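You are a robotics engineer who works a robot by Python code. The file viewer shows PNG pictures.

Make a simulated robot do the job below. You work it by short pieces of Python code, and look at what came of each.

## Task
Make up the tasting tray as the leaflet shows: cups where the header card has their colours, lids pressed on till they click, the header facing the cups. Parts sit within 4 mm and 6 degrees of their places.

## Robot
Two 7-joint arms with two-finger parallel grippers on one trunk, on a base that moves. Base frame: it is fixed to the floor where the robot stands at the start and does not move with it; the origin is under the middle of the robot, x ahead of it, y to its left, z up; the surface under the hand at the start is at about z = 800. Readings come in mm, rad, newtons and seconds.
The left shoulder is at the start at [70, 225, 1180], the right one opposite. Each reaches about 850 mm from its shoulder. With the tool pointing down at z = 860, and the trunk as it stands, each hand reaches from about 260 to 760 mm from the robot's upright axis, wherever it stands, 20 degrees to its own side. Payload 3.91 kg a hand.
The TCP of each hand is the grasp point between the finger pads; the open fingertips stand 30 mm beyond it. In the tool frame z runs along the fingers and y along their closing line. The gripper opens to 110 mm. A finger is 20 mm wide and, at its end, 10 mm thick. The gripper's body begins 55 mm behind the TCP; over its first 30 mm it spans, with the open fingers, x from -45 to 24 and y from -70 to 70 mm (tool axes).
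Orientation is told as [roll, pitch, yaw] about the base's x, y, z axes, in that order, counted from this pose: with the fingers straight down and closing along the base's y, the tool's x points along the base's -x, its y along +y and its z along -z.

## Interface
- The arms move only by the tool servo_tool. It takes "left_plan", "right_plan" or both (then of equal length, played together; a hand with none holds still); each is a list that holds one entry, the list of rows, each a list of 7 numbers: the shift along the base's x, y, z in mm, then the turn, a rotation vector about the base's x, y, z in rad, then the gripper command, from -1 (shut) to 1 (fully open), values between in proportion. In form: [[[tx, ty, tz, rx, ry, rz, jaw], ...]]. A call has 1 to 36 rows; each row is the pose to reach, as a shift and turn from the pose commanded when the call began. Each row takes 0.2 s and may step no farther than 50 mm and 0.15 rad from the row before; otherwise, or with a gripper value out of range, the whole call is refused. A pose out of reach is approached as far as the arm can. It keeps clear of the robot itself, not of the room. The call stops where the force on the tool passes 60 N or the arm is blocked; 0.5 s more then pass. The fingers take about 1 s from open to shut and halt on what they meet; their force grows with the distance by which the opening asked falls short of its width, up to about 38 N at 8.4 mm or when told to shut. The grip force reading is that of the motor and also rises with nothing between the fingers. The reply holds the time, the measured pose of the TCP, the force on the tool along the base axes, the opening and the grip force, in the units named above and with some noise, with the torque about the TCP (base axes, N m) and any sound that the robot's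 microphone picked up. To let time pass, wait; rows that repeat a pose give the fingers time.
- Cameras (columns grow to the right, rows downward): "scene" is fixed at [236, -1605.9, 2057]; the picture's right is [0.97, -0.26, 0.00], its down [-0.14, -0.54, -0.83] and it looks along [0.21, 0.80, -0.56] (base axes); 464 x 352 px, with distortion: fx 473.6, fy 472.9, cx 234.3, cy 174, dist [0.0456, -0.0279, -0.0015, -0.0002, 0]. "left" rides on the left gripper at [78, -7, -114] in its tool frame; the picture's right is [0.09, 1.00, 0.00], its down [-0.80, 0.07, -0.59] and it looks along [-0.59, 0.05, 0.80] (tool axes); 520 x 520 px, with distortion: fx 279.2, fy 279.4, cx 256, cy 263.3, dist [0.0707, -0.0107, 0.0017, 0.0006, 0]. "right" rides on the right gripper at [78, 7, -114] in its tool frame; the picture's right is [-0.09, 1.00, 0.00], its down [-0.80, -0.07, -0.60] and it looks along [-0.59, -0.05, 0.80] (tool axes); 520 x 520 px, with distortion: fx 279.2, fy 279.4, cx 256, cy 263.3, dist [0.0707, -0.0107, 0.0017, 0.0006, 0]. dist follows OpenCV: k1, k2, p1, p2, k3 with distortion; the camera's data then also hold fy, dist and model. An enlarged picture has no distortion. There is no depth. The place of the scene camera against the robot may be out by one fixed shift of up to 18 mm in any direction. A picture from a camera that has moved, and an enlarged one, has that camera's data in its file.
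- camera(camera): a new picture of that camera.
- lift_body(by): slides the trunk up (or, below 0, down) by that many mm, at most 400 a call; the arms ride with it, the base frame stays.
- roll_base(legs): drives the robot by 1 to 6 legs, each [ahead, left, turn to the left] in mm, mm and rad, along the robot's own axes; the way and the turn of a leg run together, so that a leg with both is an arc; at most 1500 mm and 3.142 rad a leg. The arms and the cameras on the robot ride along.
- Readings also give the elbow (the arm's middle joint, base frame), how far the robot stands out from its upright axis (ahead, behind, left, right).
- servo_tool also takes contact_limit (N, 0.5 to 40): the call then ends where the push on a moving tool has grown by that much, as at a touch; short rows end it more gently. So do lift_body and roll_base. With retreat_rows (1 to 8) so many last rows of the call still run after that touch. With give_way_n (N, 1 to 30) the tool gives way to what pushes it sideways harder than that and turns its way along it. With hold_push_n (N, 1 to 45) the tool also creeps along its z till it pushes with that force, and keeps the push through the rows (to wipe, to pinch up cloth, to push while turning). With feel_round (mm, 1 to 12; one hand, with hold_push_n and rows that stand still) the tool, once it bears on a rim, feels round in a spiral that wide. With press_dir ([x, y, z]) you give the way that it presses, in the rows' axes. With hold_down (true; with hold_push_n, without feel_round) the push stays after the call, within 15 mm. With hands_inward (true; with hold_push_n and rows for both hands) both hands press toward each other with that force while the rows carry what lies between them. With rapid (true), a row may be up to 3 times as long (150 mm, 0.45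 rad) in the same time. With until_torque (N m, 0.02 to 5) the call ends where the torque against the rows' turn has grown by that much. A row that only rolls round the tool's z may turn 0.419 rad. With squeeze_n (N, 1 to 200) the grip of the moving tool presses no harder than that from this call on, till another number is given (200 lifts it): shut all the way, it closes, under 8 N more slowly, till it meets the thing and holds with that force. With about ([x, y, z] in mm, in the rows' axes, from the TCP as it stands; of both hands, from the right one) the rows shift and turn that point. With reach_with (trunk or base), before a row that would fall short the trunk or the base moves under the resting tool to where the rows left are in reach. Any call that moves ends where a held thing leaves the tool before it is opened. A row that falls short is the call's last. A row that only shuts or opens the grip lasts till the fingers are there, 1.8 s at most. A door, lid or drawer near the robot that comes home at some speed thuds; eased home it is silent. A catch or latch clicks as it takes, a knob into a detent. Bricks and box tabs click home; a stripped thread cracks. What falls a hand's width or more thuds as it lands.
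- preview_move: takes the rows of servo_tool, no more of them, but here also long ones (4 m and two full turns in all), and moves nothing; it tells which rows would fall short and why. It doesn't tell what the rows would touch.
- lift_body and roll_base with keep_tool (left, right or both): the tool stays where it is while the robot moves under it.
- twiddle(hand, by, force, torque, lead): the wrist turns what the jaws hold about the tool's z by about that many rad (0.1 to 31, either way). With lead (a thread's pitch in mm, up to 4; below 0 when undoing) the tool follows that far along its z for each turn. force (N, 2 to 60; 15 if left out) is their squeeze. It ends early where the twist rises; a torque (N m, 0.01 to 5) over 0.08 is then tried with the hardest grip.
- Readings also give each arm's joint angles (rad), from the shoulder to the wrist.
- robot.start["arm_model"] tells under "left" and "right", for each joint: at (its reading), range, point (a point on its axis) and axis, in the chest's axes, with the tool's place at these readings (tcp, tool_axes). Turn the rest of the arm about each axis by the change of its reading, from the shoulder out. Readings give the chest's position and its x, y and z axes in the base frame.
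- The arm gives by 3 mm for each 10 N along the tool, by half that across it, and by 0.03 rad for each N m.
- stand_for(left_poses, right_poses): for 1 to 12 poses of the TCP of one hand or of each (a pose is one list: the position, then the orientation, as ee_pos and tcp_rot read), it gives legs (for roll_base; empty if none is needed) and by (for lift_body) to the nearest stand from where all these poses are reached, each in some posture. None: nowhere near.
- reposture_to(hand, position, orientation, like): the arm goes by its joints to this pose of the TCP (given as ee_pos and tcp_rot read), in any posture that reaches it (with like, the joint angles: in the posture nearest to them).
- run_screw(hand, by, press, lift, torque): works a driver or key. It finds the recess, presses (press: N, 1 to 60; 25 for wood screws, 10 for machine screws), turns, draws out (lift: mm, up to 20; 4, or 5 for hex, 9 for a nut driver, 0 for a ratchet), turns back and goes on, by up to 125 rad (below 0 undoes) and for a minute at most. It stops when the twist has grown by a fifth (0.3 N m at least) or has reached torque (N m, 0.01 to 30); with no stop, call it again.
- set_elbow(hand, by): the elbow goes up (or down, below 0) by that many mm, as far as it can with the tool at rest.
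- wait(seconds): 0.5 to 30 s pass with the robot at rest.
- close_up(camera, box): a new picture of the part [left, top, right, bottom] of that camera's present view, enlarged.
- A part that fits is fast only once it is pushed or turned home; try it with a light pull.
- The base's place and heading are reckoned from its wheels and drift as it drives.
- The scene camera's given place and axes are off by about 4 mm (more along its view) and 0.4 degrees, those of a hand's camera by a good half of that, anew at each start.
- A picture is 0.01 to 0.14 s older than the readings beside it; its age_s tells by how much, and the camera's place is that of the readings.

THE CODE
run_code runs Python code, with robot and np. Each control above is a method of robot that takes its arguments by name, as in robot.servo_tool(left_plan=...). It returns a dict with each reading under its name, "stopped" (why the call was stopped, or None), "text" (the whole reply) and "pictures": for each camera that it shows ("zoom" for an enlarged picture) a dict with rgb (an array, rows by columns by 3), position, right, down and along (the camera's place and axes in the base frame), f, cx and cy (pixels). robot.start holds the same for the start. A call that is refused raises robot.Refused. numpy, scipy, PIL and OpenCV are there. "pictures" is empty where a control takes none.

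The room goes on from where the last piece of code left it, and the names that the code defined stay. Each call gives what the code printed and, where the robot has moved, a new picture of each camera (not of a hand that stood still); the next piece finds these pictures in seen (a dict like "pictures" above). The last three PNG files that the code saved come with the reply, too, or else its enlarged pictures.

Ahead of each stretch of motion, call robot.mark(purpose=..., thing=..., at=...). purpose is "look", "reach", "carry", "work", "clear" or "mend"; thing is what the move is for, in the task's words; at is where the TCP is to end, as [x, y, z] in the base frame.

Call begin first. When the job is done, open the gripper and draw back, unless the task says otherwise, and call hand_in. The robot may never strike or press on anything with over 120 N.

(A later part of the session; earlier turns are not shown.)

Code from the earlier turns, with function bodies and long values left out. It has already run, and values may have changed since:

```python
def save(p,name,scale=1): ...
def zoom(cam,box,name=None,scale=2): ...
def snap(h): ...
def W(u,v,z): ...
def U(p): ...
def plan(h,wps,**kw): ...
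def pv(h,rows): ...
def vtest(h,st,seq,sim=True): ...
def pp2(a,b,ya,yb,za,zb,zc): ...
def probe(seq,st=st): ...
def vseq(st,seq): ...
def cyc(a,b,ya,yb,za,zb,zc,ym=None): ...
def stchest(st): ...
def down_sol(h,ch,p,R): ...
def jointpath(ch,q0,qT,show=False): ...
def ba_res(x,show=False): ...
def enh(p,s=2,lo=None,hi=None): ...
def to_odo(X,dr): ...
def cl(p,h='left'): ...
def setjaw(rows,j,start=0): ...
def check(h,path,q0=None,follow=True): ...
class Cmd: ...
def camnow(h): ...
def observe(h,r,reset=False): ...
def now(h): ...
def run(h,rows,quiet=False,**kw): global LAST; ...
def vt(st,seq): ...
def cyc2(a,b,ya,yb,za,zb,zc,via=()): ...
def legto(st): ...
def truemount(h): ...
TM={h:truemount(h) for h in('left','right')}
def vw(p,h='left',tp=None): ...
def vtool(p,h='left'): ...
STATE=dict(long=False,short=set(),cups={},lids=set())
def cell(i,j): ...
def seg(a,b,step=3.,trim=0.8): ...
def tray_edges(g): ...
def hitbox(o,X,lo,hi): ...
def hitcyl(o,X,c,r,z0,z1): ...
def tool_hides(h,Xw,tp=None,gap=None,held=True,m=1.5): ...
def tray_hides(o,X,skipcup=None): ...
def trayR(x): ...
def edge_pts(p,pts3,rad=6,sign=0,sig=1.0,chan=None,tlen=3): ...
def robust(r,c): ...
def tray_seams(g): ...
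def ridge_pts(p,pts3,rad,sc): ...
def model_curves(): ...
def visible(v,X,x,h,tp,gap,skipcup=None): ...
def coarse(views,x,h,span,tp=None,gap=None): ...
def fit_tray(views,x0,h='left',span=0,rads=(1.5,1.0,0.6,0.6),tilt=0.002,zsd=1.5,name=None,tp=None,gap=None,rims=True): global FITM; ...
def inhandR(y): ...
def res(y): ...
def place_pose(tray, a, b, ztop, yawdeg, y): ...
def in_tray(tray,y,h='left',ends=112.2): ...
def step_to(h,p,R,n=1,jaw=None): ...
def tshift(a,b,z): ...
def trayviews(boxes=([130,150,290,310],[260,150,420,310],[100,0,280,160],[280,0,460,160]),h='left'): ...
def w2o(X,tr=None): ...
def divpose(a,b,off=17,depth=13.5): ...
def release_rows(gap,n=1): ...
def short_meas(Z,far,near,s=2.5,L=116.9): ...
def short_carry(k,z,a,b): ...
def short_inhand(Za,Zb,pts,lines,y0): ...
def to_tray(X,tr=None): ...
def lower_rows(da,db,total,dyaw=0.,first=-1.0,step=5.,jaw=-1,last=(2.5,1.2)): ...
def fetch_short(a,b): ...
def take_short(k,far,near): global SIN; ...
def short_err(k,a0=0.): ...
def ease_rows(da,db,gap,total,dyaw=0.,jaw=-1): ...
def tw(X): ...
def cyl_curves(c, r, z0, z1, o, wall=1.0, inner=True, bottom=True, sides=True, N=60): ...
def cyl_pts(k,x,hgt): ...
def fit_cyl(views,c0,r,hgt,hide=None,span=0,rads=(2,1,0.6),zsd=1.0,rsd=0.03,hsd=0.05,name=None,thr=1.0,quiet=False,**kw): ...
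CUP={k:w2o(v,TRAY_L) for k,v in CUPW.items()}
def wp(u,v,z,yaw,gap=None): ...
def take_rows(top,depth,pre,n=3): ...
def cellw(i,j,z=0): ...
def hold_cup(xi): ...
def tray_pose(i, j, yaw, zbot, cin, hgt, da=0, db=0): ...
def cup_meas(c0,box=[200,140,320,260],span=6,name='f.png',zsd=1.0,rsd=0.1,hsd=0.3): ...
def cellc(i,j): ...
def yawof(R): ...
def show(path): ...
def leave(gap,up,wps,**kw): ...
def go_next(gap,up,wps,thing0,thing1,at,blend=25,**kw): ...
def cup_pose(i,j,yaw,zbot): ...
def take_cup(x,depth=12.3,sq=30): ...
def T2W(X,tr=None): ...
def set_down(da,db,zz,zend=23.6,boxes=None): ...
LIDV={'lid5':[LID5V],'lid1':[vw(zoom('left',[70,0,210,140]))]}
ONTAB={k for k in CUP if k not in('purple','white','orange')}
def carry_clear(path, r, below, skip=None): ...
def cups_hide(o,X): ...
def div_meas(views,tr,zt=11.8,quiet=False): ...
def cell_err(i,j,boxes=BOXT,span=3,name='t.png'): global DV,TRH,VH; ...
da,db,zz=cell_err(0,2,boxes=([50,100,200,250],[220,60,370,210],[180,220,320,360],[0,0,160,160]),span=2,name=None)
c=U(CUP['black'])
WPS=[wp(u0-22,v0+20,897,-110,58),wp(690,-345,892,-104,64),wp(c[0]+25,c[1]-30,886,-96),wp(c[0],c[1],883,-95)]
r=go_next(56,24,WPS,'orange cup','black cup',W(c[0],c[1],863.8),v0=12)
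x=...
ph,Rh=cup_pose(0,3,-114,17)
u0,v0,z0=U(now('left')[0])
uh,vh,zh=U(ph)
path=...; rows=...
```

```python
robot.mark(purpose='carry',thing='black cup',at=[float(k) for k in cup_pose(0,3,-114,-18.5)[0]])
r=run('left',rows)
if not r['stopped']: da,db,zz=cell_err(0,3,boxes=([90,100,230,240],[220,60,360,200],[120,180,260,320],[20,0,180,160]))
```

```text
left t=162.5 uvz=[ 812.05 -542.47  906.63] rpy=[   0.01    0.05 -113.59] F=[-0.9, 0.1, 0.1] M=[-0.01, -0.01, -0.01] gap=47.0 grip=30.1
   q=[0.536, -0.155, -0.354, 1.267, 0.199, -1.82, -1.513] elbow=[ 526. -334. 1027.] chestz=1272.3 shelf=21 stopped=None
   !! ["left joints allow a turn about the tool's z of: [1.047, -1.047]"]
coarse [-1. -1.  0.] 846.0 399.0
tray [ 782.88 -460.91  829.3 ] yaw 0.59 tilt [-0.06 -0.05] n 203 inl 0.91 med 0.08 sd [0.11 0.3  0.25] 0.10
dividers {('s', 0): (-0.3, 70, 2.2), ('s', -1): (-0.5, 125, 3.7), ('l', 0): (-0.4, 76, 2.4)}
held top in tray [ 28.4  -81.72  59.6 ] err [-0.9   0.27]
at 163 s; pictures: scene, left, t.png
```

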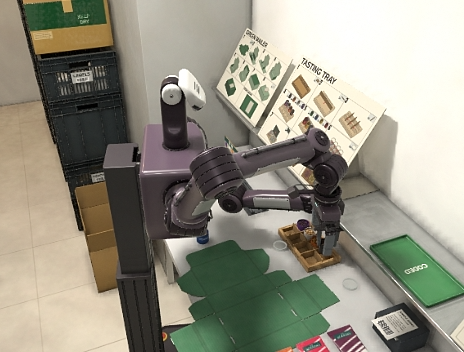

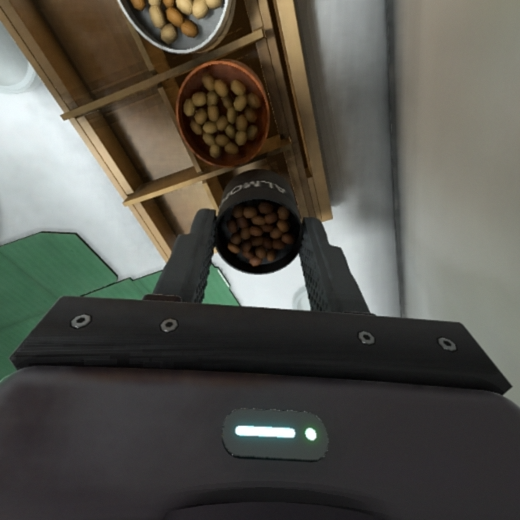

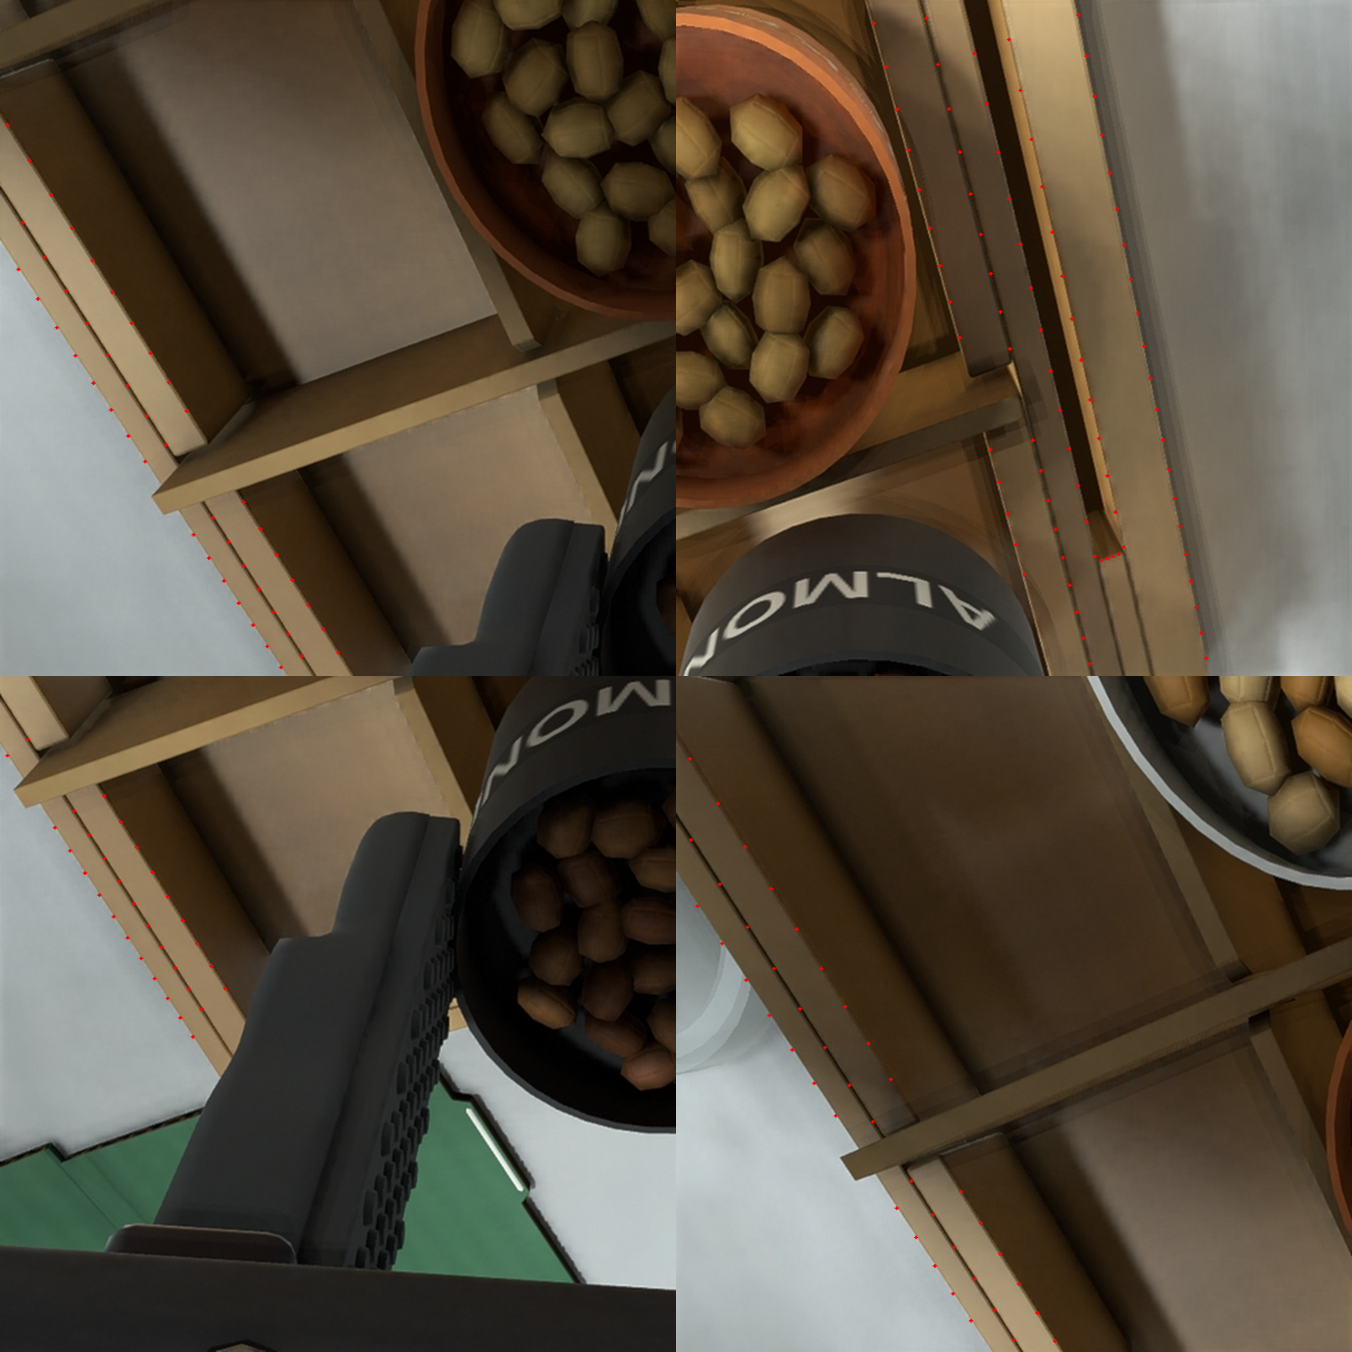

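```python
r=set_down(-1.0,-0.1,zz,zend=23.8)
da,db,zz=cell_err(0,3,boxes=([50,100,200,250],[220,60,370,210],[100,190,240,330],[0,0,160,160]),span=2,name=None)
```

```text
F [-0.1, 0.0, 0.3] gap 47.0 [ 811.32 -542.52  870.64] stopped in row 10 (left hand): the force on the tool changed []
coarse [0.5 0.5 0. ] 704.0 465.0
tray [ 784.16 -460.96  827.77] yaw 0.51 tilt [-0.01  0.03] n 166 inl 0.98 med 0.08 sd [0.13 0.21 0.2 ] 0.10
dividers {('s', 0): (-0.3, 81, 2.6), ('s', -1): (-0.4, 131, 3.9), ('l', 0): (-0.5, 48, 2.5)}
held top in tray [ 26.5  -81.56  25.25] err [1.   0.11]
at 165 s; pictures: scene, left, 1135_zoom.png, 1136_zoom.png, 1137_zoom.png
```

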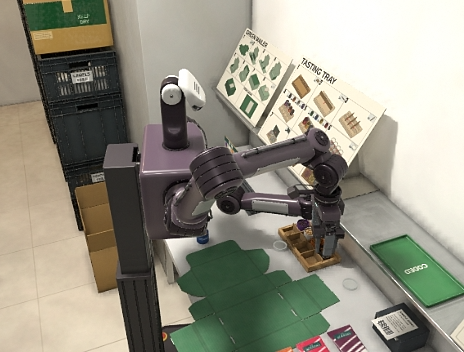

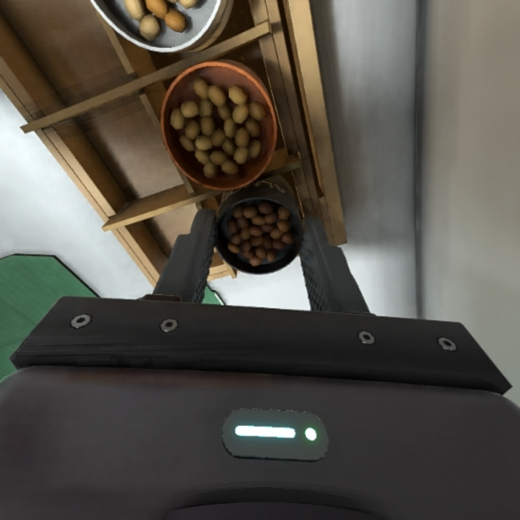

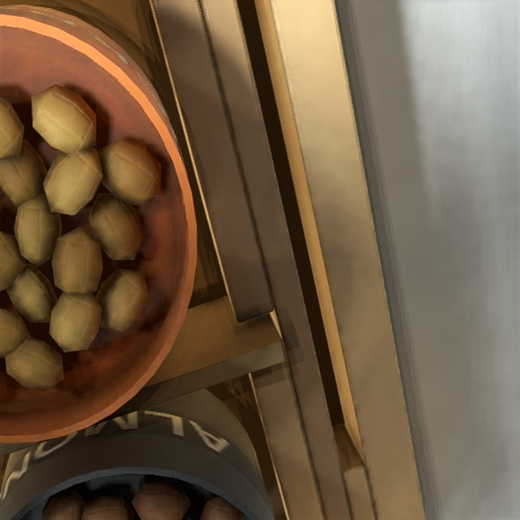

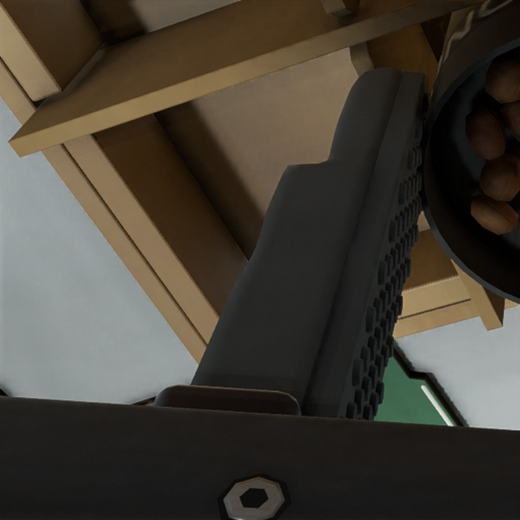

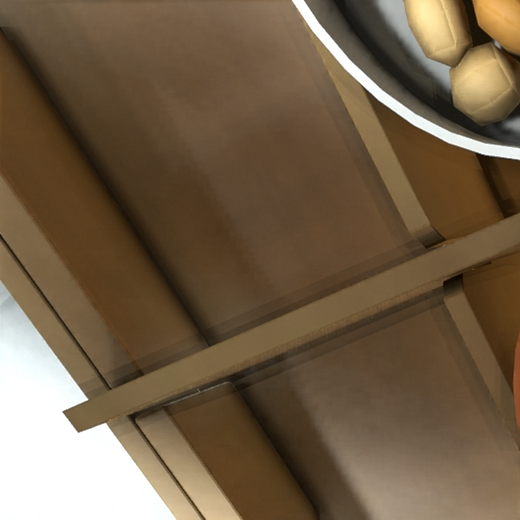

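```python
STATE['cups'][(0,3)]='black'
c=U(CUP['red']);u0,v0,z0=U(now('left')[0])
WPS=[wp(u0-20,v0+20,897,-113,58),wp(690,-345,893,-104,64),wp(580,-110,888,-86),wp(c[0]+28,c[1]-26,886,-66),wp(c[0],c[1],883,-64)]
r=go_next(56,24,WPS,'black cup','red cup',W(c[0],c[1],863.8),v0=12,blend=35)
if r: x=cup_meas(CUP['red'],zsd=0.5,rsd=0.3,hsd=1)
```

```text
sim ok True J6 -1.95 -1.75 J5 0.19 0.64 shelf 31 end q [-0.24 -0.12  1.44  2.03  0.64 -1.95 -2.88]
20 rows: every row is in reach
left t=171.1 uvz=[419.61  84.49 883.04] rpy=[  0.01  -0.   -64.01] F=[0.2, 0.6, 0.5] M=[-0.01, 0.01, 0.04] gap=64.0 grip=0.0
   q=[-0.18, -0.138, 1.508, 2.039, 0.506, -1.934, -2.82] elbow=[ 324. -241.  977.] chestz=1271.5 shelf=252 stopped=None
   !! ["left joints allow a turn about the tool's z of: [0.873, -1.92]"]
cyl [418.21  85.85 846.05] r 24.14 h 43.25 n 87 inl 0.97 med 0.02
in tool [ 1.84 -0.66 37.  ]
at 171 s; pictures: scene, left, f.png
```

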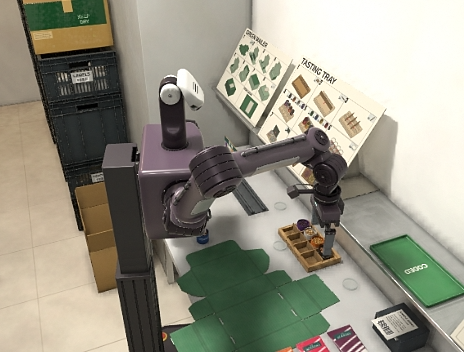

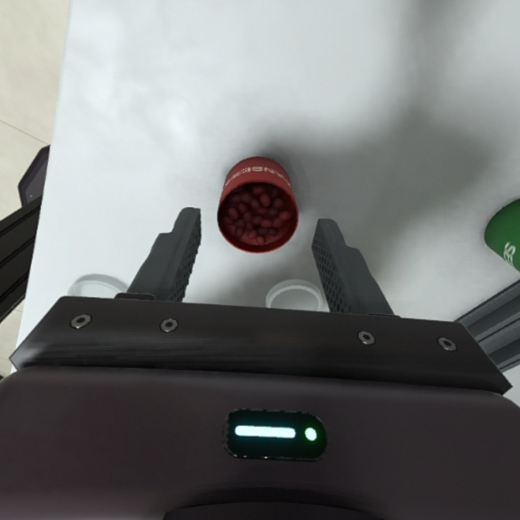

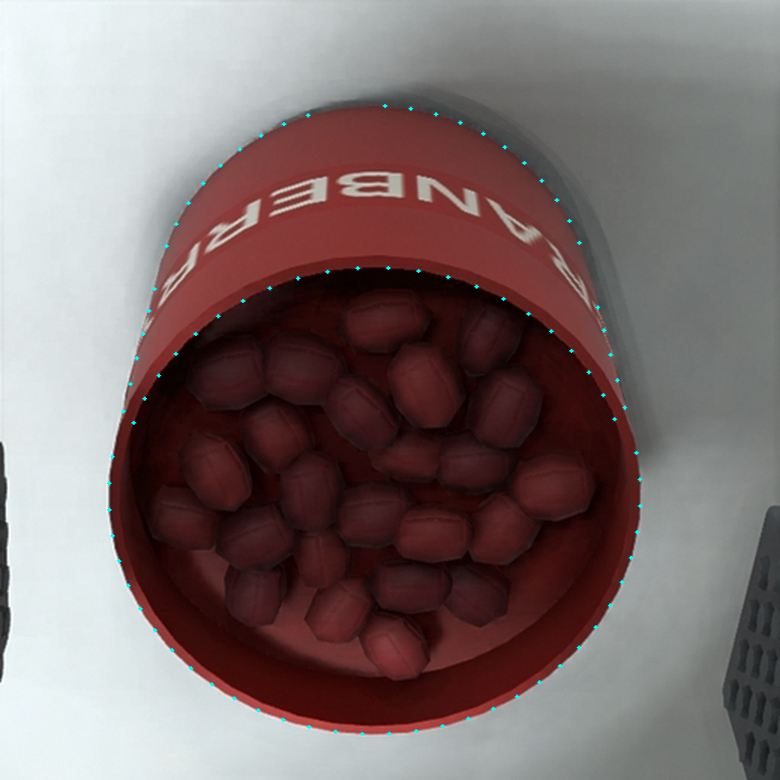

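```python
CIN=take_cup(x);ONTAB.discard('red')
ph,Rh=cup_pose(1,0,-135,17);print(U(ph))
u0,v0,z0=U(now('left')[0]);uh,vh,zh=U(ph)
rows,path=plan('left',[(W(u0,v0,z0+16),now('left')[1]),wp(u0+24,v0-28,887,-66),wp(570,-120,890,-90),wp(660,-285,901,-120),wp(uh-45,vh+30,zh,-132),(ph,Rh)],blend=35,acc=11,vmax=44,v0=8,v1=6)
check('left',path);ok=pv('left',rows);show(path);carry_clear(path,24.3,61.3)
```

```text
gap 47.5 grip 29.6 F [0.2, -1.0, 0.9] None [417.72  85.85 863.74]
cyl [418.12  84.83 846.04] r 24.21 h 43.36 n 71 inl 0.96 med 0.02
in tool [-1.09 -0.06 17.7 ]
[ 756.52 -378.93  906.82]
sim ok True J6 -1.98 -1.85 J5 -0.17 0.39 shelf 20 end q [ 0.15 -0.07 -0.02  1.8  -0.17 -1.96 -1.89]
18 rows: left hand would fall short: row 5, 6, 7, 8, 9, 10, 11, 12, 13, 14, 15, 16, 17, 18 (row 5: the arm would meet the robot's body; short by 11.0 mm and 0.017 rad; another posture of the arm reaches the last pose; with reach_with the robot looks for a place from which the rows are in reach)
(418 86 872|-64|0) (427 75 879|-65|0) (443 55 886|-67|0) (467 22 888|-71|0) (493 -13 888|-76|0) (519 -49 889|-80|0) (544 -84 889|-85|0) (569 -121 890|-90|0) (591 -158 893|-97|0) (612 -197 895|-104|0) (633 -235 898|-111|0) (654 -273 900|-118|0) (679 -309 903|-124|0) (706 -340 906|-130|0) (729 -360 907|-133|0) (744 -371 907|-134|0) (752 -376 907|-134|0) (757 -379 907|-135|0)
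side gaps {'yellow': 41.5, 'purple': 5.6, 'white': 28.8} over dividers 3.5
at 173 s; pictures: scene, left, f.png
```

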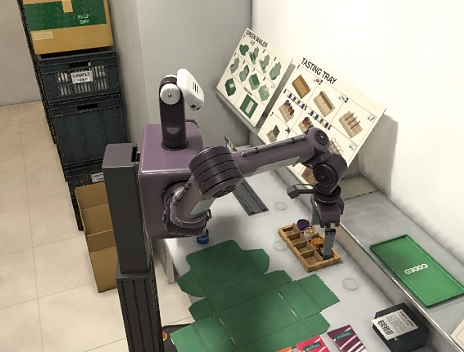

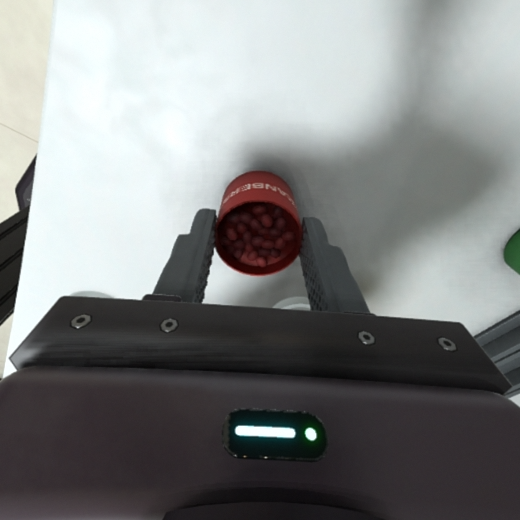

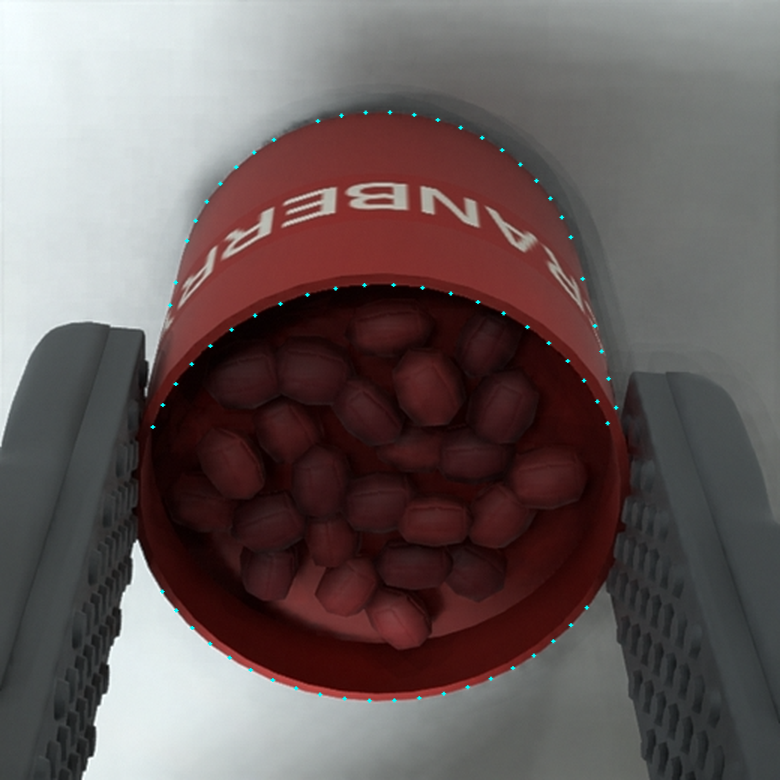

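```python
opts={'a':[wp(u0+36,v0-10,887,-64),wp(508,10,889,-68),wp(552,-70,890,-78),wp(630,-135,892,-92)],
      'b':[wp(u0+40,v0,887,-64),wp(560,88,890,-66),wp(625,68,891,-72),wp(675,0,893,-82),wp(676,-150,895,-102)]}
for k,o in opts.items():
    rows,path=plan('left',[(W(u0,v0,z0+16),now('left')[1])]+o+[wp(672,-285,903,-121),wp(uh-50,vh+32,zh+0.5,-132),(ph,Rh)],blend=35,acc=11,vmax=44,v0=8,v1=6)
    print(k);check('left',path);ok=pv('left',rows);carry_clear(path,24.3,61.3);opts[k]=(rows,path,ok)
```

```text
a
sim ok True J6 -1.98 -1.88 J5 -0.09 0.39 shelf 21 end q [ 0.15 -0.04 -0.05  1.8  -0.09 -1.96 -1.93]
19 rows: every row is in reach
side gaps {'yellow': 21.5, 'purple': 5.6, 'white': 28.8} over dividers 4.1
b
sim ok True J6 -1.98 -1.89 J5 0.07 0.39 shelf 21 end q [ 0.16  0.01 -0.11  1.8   0.07 -1.96 -2.02]
21 rows: every row is in reach
side gaps {'yellow': 13.6, 'green': 34.1, 'purple': 5.6, 'white': 28.8} over dividers 4.2
at 173 s; pictures: scene
```

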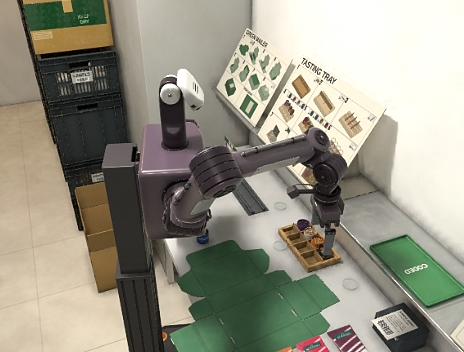

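```python
rows,path,ok=opts['a']
robot.mark(purpose='carry',thing='red cup',at=[float(k) for k in cup_pose(1,0,-135,-18.5)[0]])
r=run('left',rows)
save(snap('left'),'l.png',2)
```

```text
left t=178.2 uvz=[ 756.65 -379.02  906.93] rpy=[  -0.03   -0.03 -134.45] F=[0.2, 0.8, -0.3] M=[0.02, 0.01, -0.03] gap=47.5 grip=29.1
   q=[0.147, 0.038, -0.14, 1.822, 0.152, -1.965, -2.065] elbow=[ 444. -246.  978.] chestz=1274.4 shelf=21 stopped=None
   !! ["left joints allow a turn about the tool's z of: [1.222, -1.396]"]
at 178 s; pictures: scene, left, l.png
```

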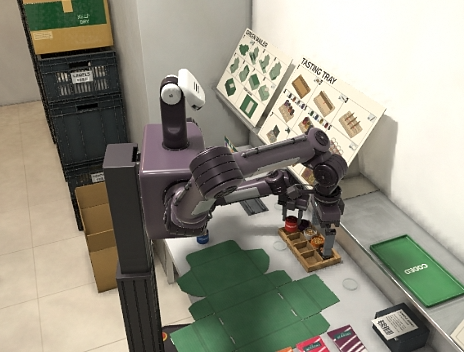

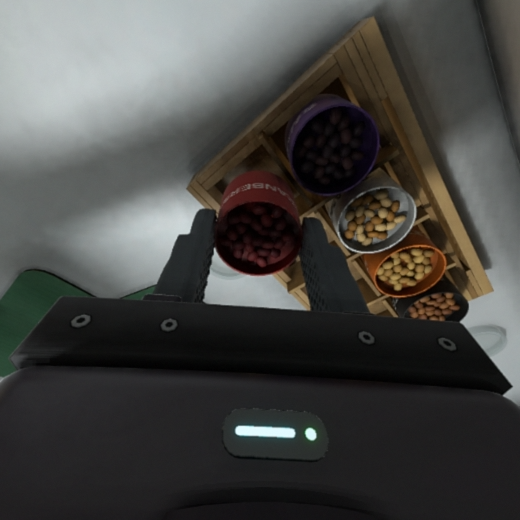

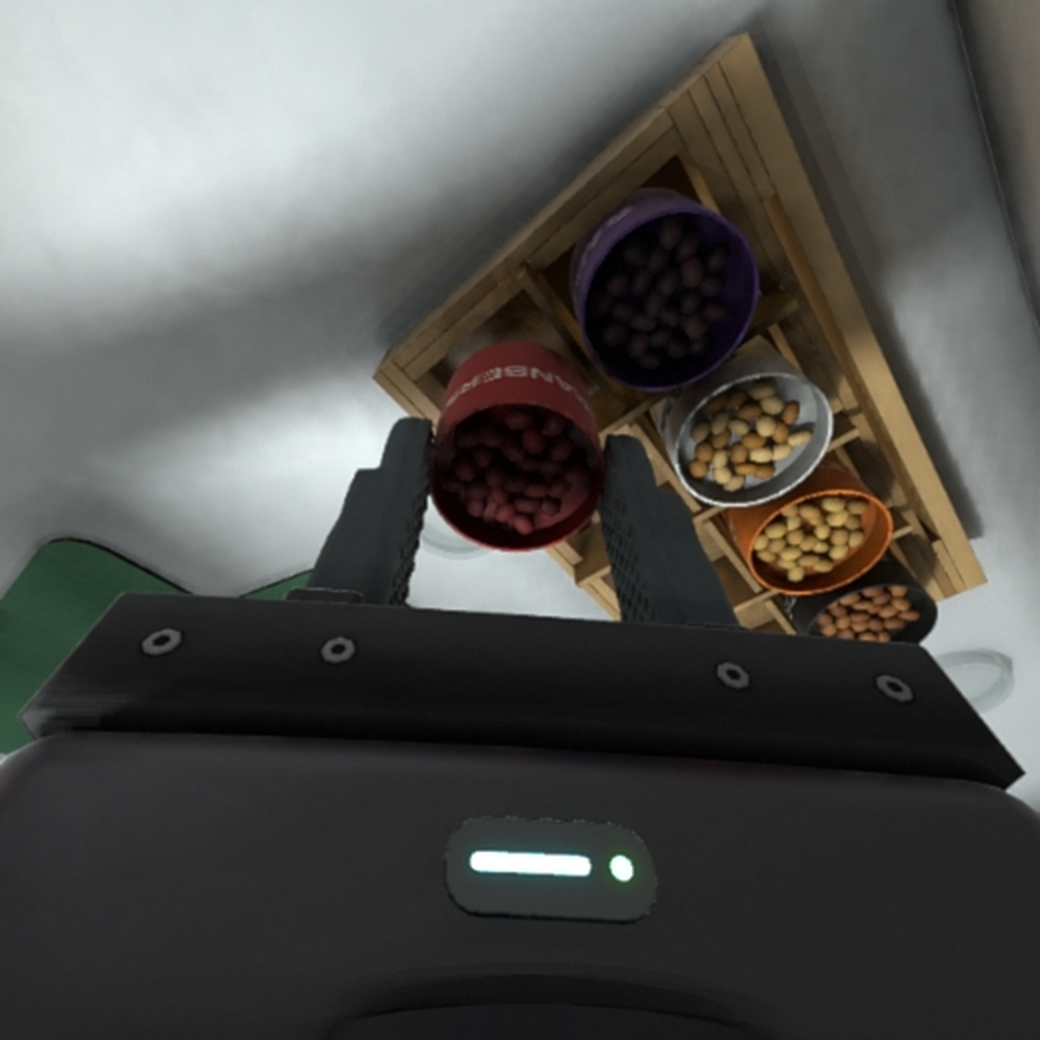

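```python
da,db,zz=cell_err(1,0,boxes=([180,90,320,230],[290,10,430,150],[370,130,510,270],[220,210,360,350]))
zr=zoom('scene',[275,168,325,208],'s.png',2)
print(TM['left'])
```

```text
coarse [ 0.  -0.5  0. ] 1167.0 644.0
tray [ 783.46 -461.1   828.39] yaw 0.08 tilt [-0.  0.] n 295 inl 0.90 med 0.10 sd [0.07 0.06 0.16] 0.03
dividers {('s', 1): (-0.5, 14, 2.5), ('s', 0): (-0.6, 14, 2.2), ('l', 0): (-0.3, 39, 2.1)}
held top in tray [-27.52  81.39  60.84] err [0.02 0.06]
(array([  79.51,   -8.55, -111.77]), array([[ 0.09, -0.8 , -0.59],
       [ 1.  ,  0.08,  0.05],
       [ 0.  , -0.6 ,  0.8 ]]))
at 178 s; pictures: t.png, s.png
```

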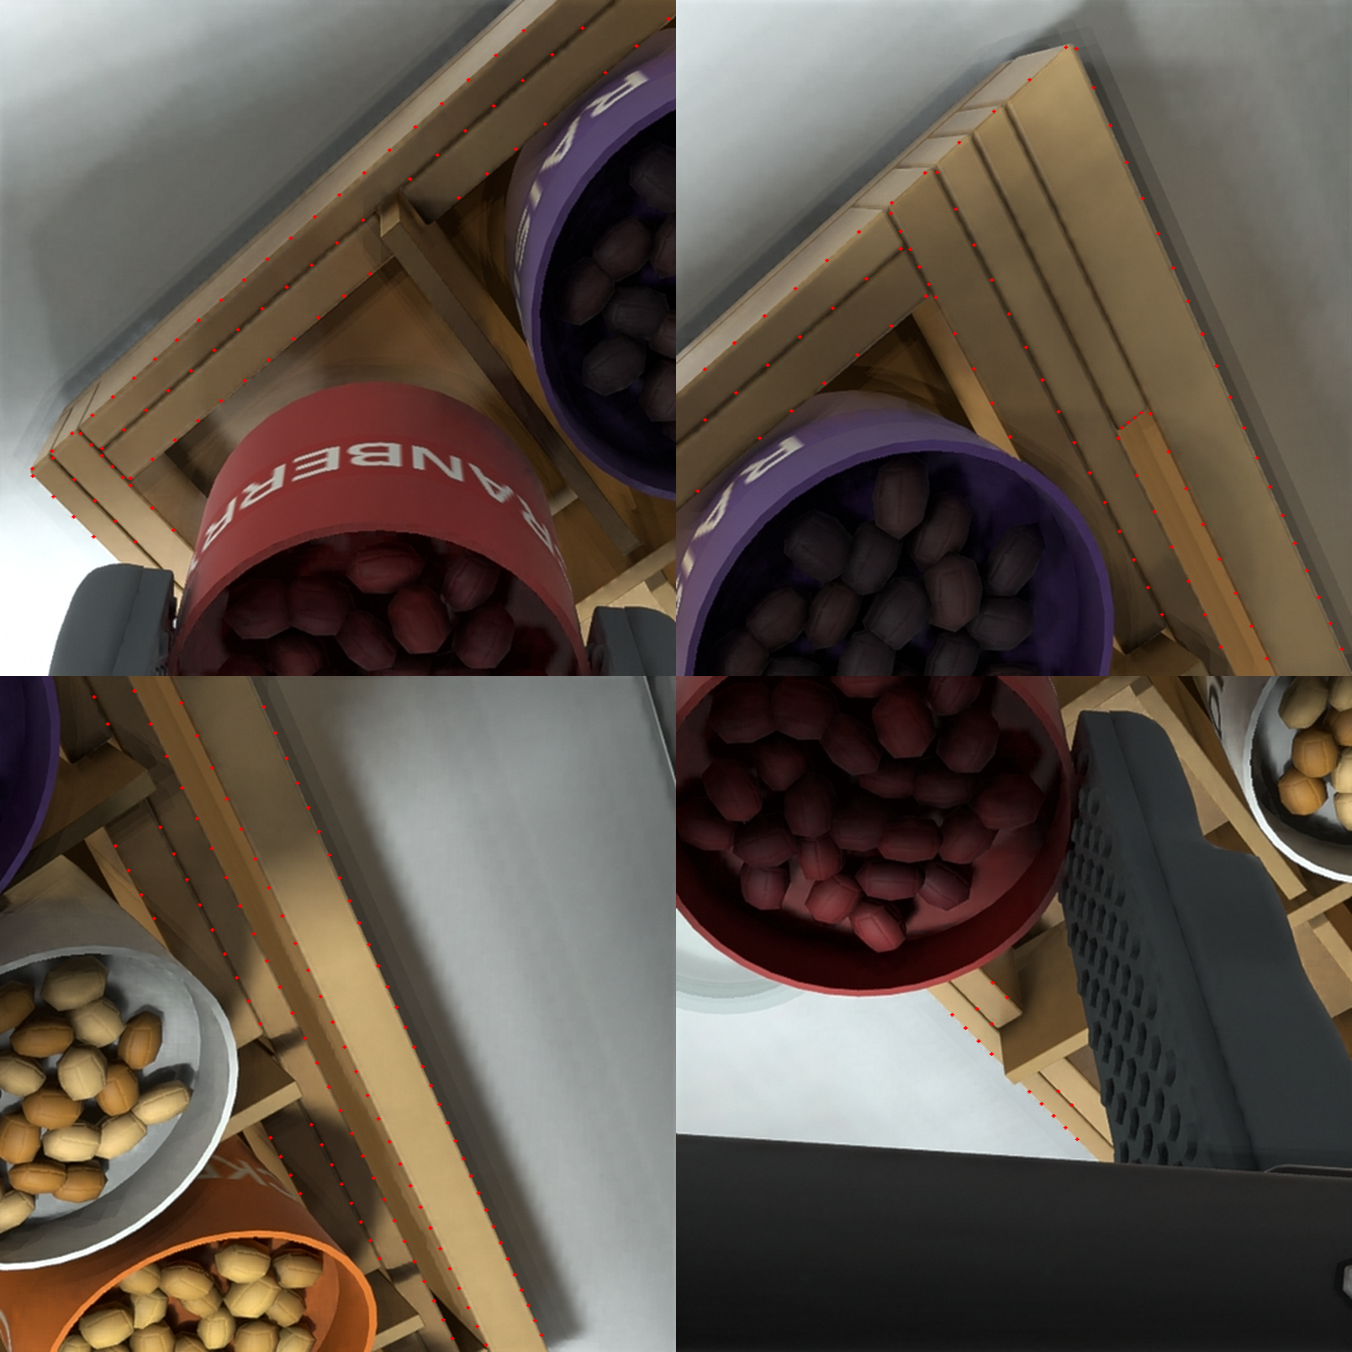

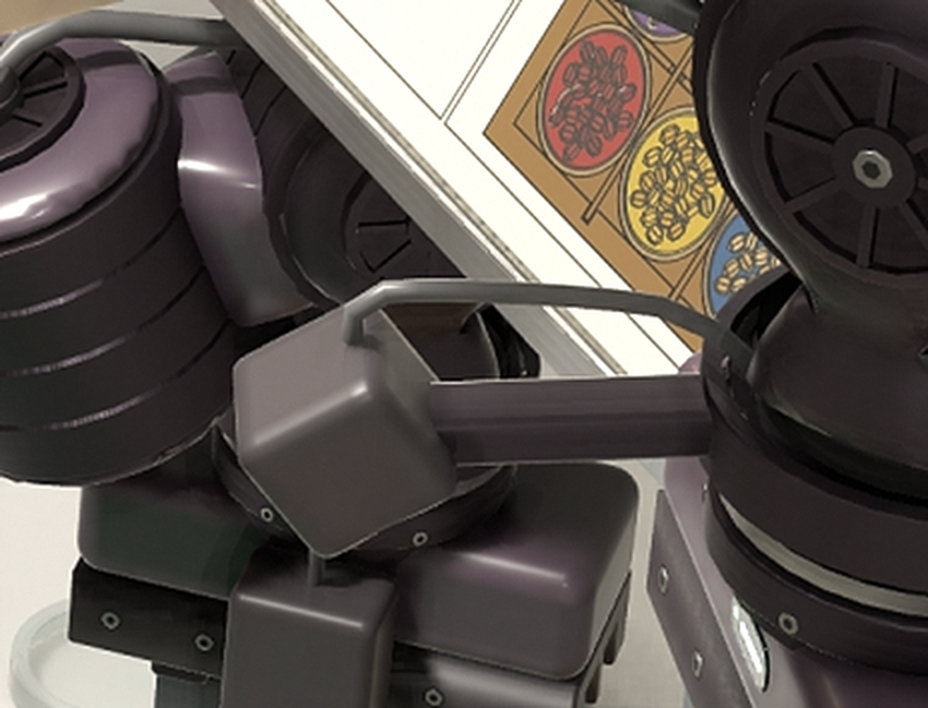

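```python
r=set_down(0,0,zz,zend=23.9)
da,db,zz=cell_err(1,0,boxes=([160,100,310,250],[300,0,450,150],[370,120,520,270]),span=2,name=None)
save(snap('left'),'l.png',2)
```

```text
F [-0.5, -0.7, -1.5] gap 47.5 [ 756.   -379.83  872.  ] stopped in row 10 (left hand): the force on the tool changed []
coarse [-0.5 -0.5  0. ] 985.0 536.0
tray [ 783.16 -461.29  828.43] yaw 0.51 tilt [0.04 0.06] n 239 inl 0.92 med 0.07 sd [0.12 0.06 0.4 ] 0.06
dividers {('s', 1): (-0.6, 9, 1.9), ('l', 0): (-0.3, 23, 2.2)}
held top in tray [-27.36  81.04  25.77] err [-0.14  0.41]
at 181 s; pictures: scene, left, l.png
```

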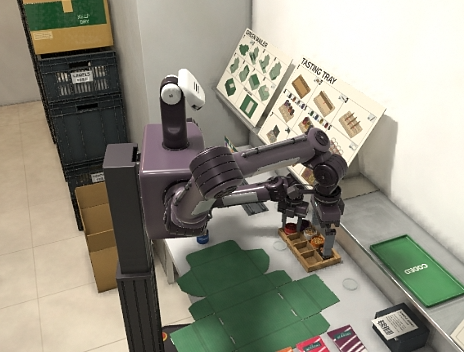

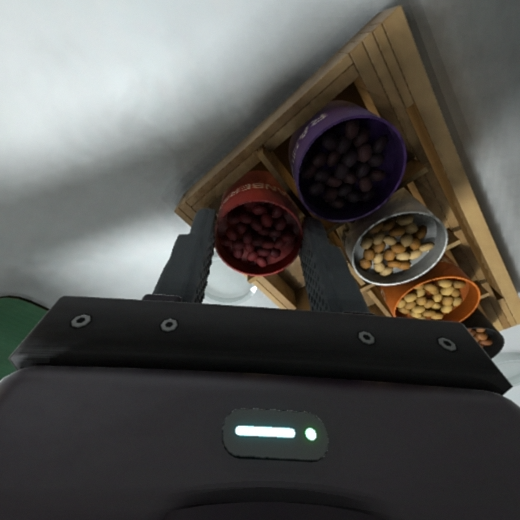

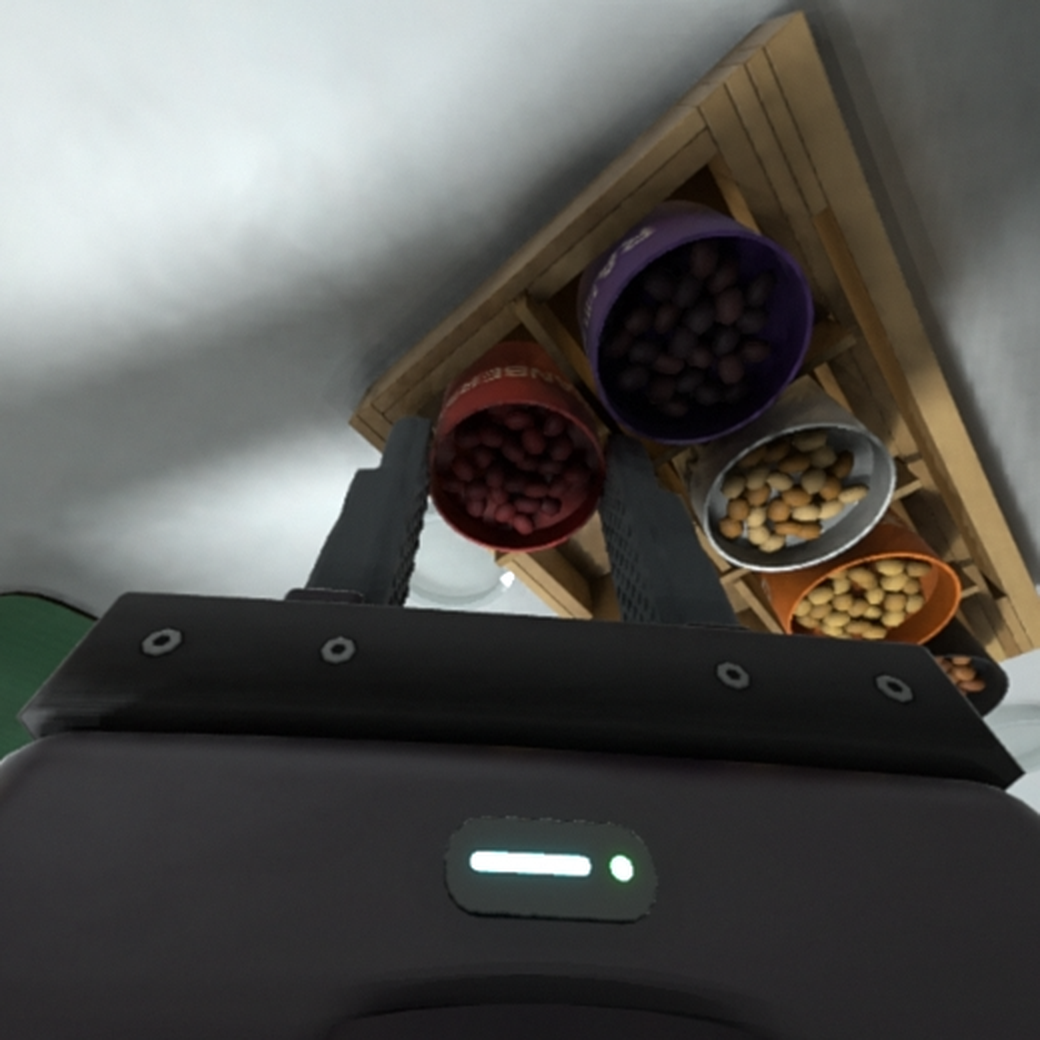

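```python
STATE['cups'][(1,0)]='red'
c=U(CUP['yellow']);u0,v0,z0=U(now('left')[0])
WPS=[wp(u0-22,v0+22,897,-131,58),wp(672,-240,891,-114,64),wp(c[0]+14,c[1]-38,886,-91),wp(c[0],c[1],883,-90)]
r=go_next(56,25,WPS,'red cup','yellow cup',W(c[0],c[1],863.8),v0=12,blend=25)
if r: x=cup_meas(CUP['yellow'],zsd=0.5,rsd=0.3,hsd=1)
```

```text
sim ok True J6 -1.94 -1.9 J5 0.14 0.4 shelf 32 end q [-0.19 -0.04  0.96  2.04  0.4  -1.92 -2.62]
13 rows: every row is in reach
left t=185.6 uvz=[590.69   6.6  882.79] rpy=[  0.06   0.04 -90.03] F=[0.0, -0.5, -0.1] M=[-0.01, 0.01, 0.03] gap=64.1 grip=0.1
   q=[-0.188, -0.056, 0.976, 2.047, 0.389, -1.913, -2.63] elbow=[ 336. -224.  976.] chestz=1273.2 shelf=90 stopped=None
   !! ["left joints allow a turn about the tool's z of: [1.047, -1.745]"]
cyl [589.71   6.5  846.1 ] r 24.25 h 42.97 n 81 inl 0.91 med 0.05
in tool [-0.13 -1.02 36.7 ]
at 186 s; pictures: scene, left, f.png
```

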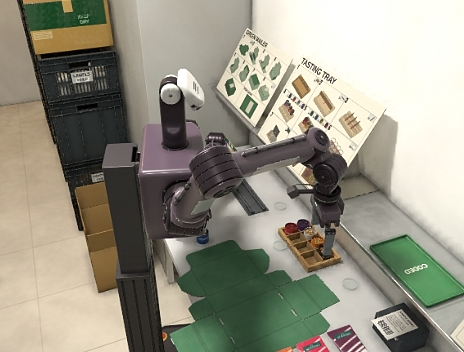

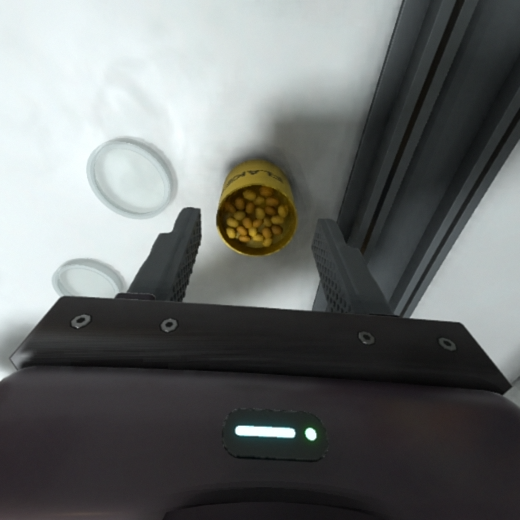

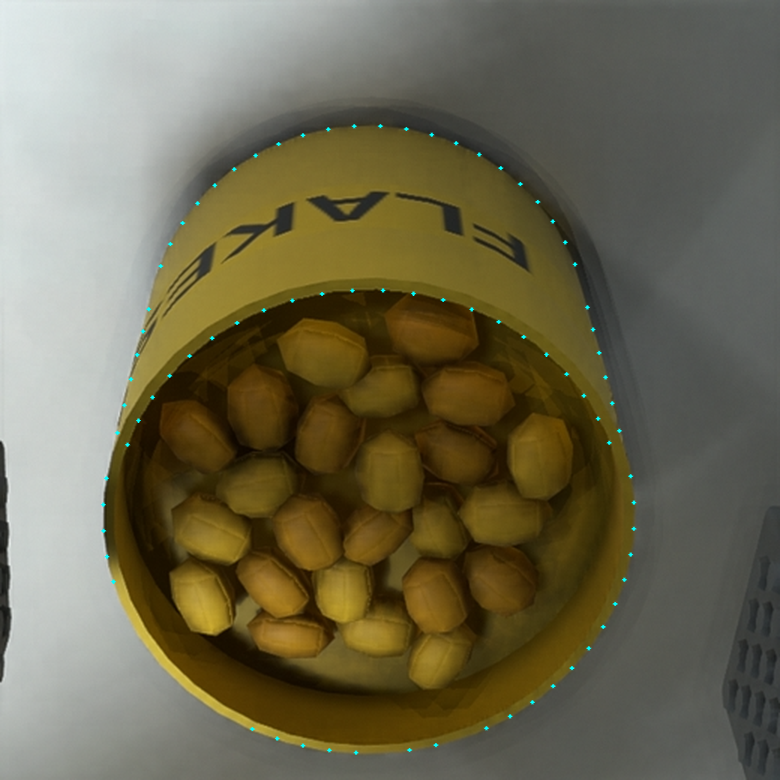

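```python
LIDV['lidB']=[vw(zoom('left',[72,118,192,238]))]
CIN=take_cup(x);ONTAB.discard('yellow')
ph,Rh=cup_pose(1,1,-135,17);print(U(ph))
u0,v0,z0=U(now('left')[0]);uh,vh,zh=U(ph)
rows,path=plan('left',[(W(u0,v0,z0+16),now('left')[1]),wp(u0+8,v0-35,887,-92),wp(650,-290,900,-120),wp(672,vh+18,zh,-133),wp(uh-42,vh-5,zh,-134.5),(ph,Rh)],blend=30,acc=11,vmax=44,v0=8,v1=6)
check('left',path);ok=pv('left',rows);show(path);carry_clear(path,24.3,61.3)
```

```text
gap 47.2 grip 23.1 F [0.0, 0.0, 1.0] None [589.95   6.65 863.91]
cyl [589.84   7.64 846.06] r 24.13 h 42.86 n 61 inl 1.00 med 0.03
in tool [ 0.98 -0.13 17.85]
[ 755.55 -434.94  906.97]
sim ok True J6 -1.98 -1.88 J5 0.08 0.39 shelf 20 end q [ 0.22 -0.02 -0.23  1.72  0.08 -1.94 -1.91]
17 rows: every row is in reach
(590 7 872|-90|0) (593 -7 879|-91|0) (599 -32 886|-93|0) (607 -72 889|-97|0) (615 -115 891|-101|0) (624 -158 893|-106|0) (632 -200 896|-110|0) (641 -243 898|-115|0) (649 -286 900|-120|0) (657 -329 902|-124|0) (664 -372 904|-128|0) (677 -411 906|-132|0) (703 -432 907|-134|0) (728 -437 907|-134|0) (744 -436 907|-135|0) (750 -436 907|-135|0) (756 -435 907|-135|0)
side gaps {'purple': 29.8, 'white': 7.0, 'orange': 28.3, 'red': 6.7} over dividers 5.1
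at 187 s; pictures: scene, left, f.png
```

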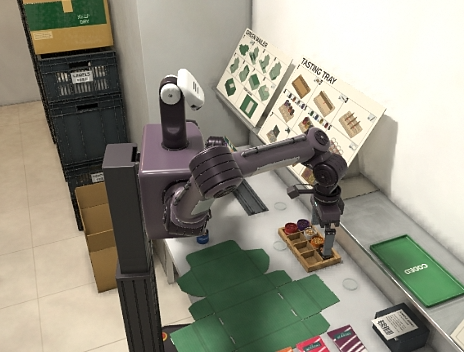

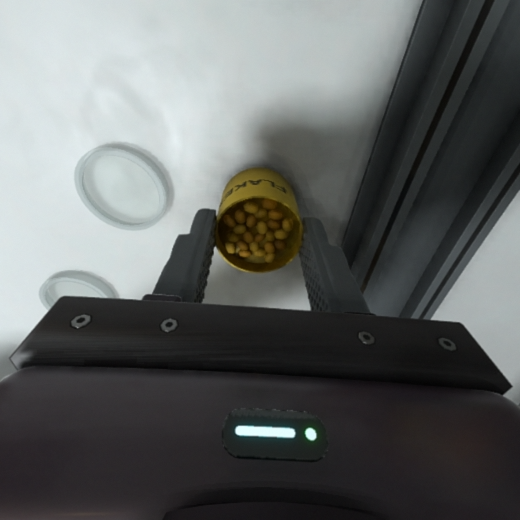

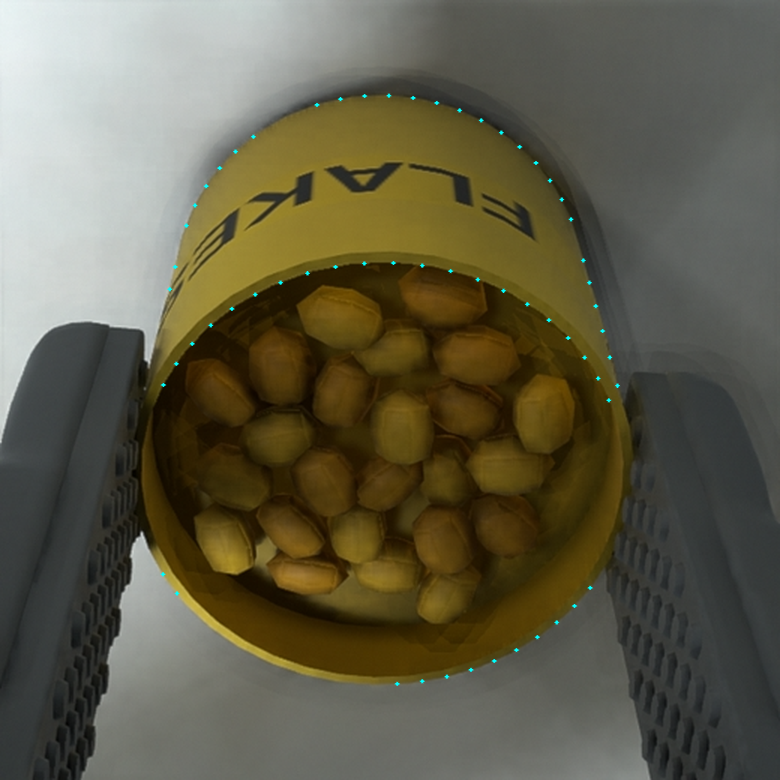

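```python
robot.mark(purpose='carry',thing='yellow cup',at=[float(k) for k in cup_pose(1,1,-135,-18.5)[0]])
r=run('left',rows)
if not r['stopped']: da,db,zz=cell_err(1,1,boxes=([100,60,240,200],[190,0,330,140],[350,30,510,190],[220,210,360,350]))
```

```text
left t=191.5 uvz=[ 755.62 -434.65  906.72] rpy=[   0.06   -0.05 -134.47] F=[0.6, 0.6, -0.8] M=[-0.01, -0.04, 0.01] gap=47.0 grip=30.1
   q=[0.201, -0.028, -0.213, 1.744, 0.056, -1.941, -1.899] elbow=[ 453. -273.  983.] chestz=1274.2 shelf=21 stopped=None
   !! ["left joints allow a turn about the tool's z of: [1.222, -1.222]"]
coarse [-0.5 -1.   0. ] 695.0 359.0
tray [ 783.   -462.16  829.16] yaw 0.22 tilt [0.16 0.09] n 174 inl 0.97 med 0.06 sd [0.08 0.07 0.14] 0.05
dividers {('s', 1): (-0.3, 26, 2.0), ('s', 0): (-0.5, 10, 2.5), ('l', 0): (-0.3, 52, 2.7)}
held top in tray [-26.75  28.56  59.6 ] err [-0.75 -1.6 ]
at 192 s; pictures: scene, left, t.png
```

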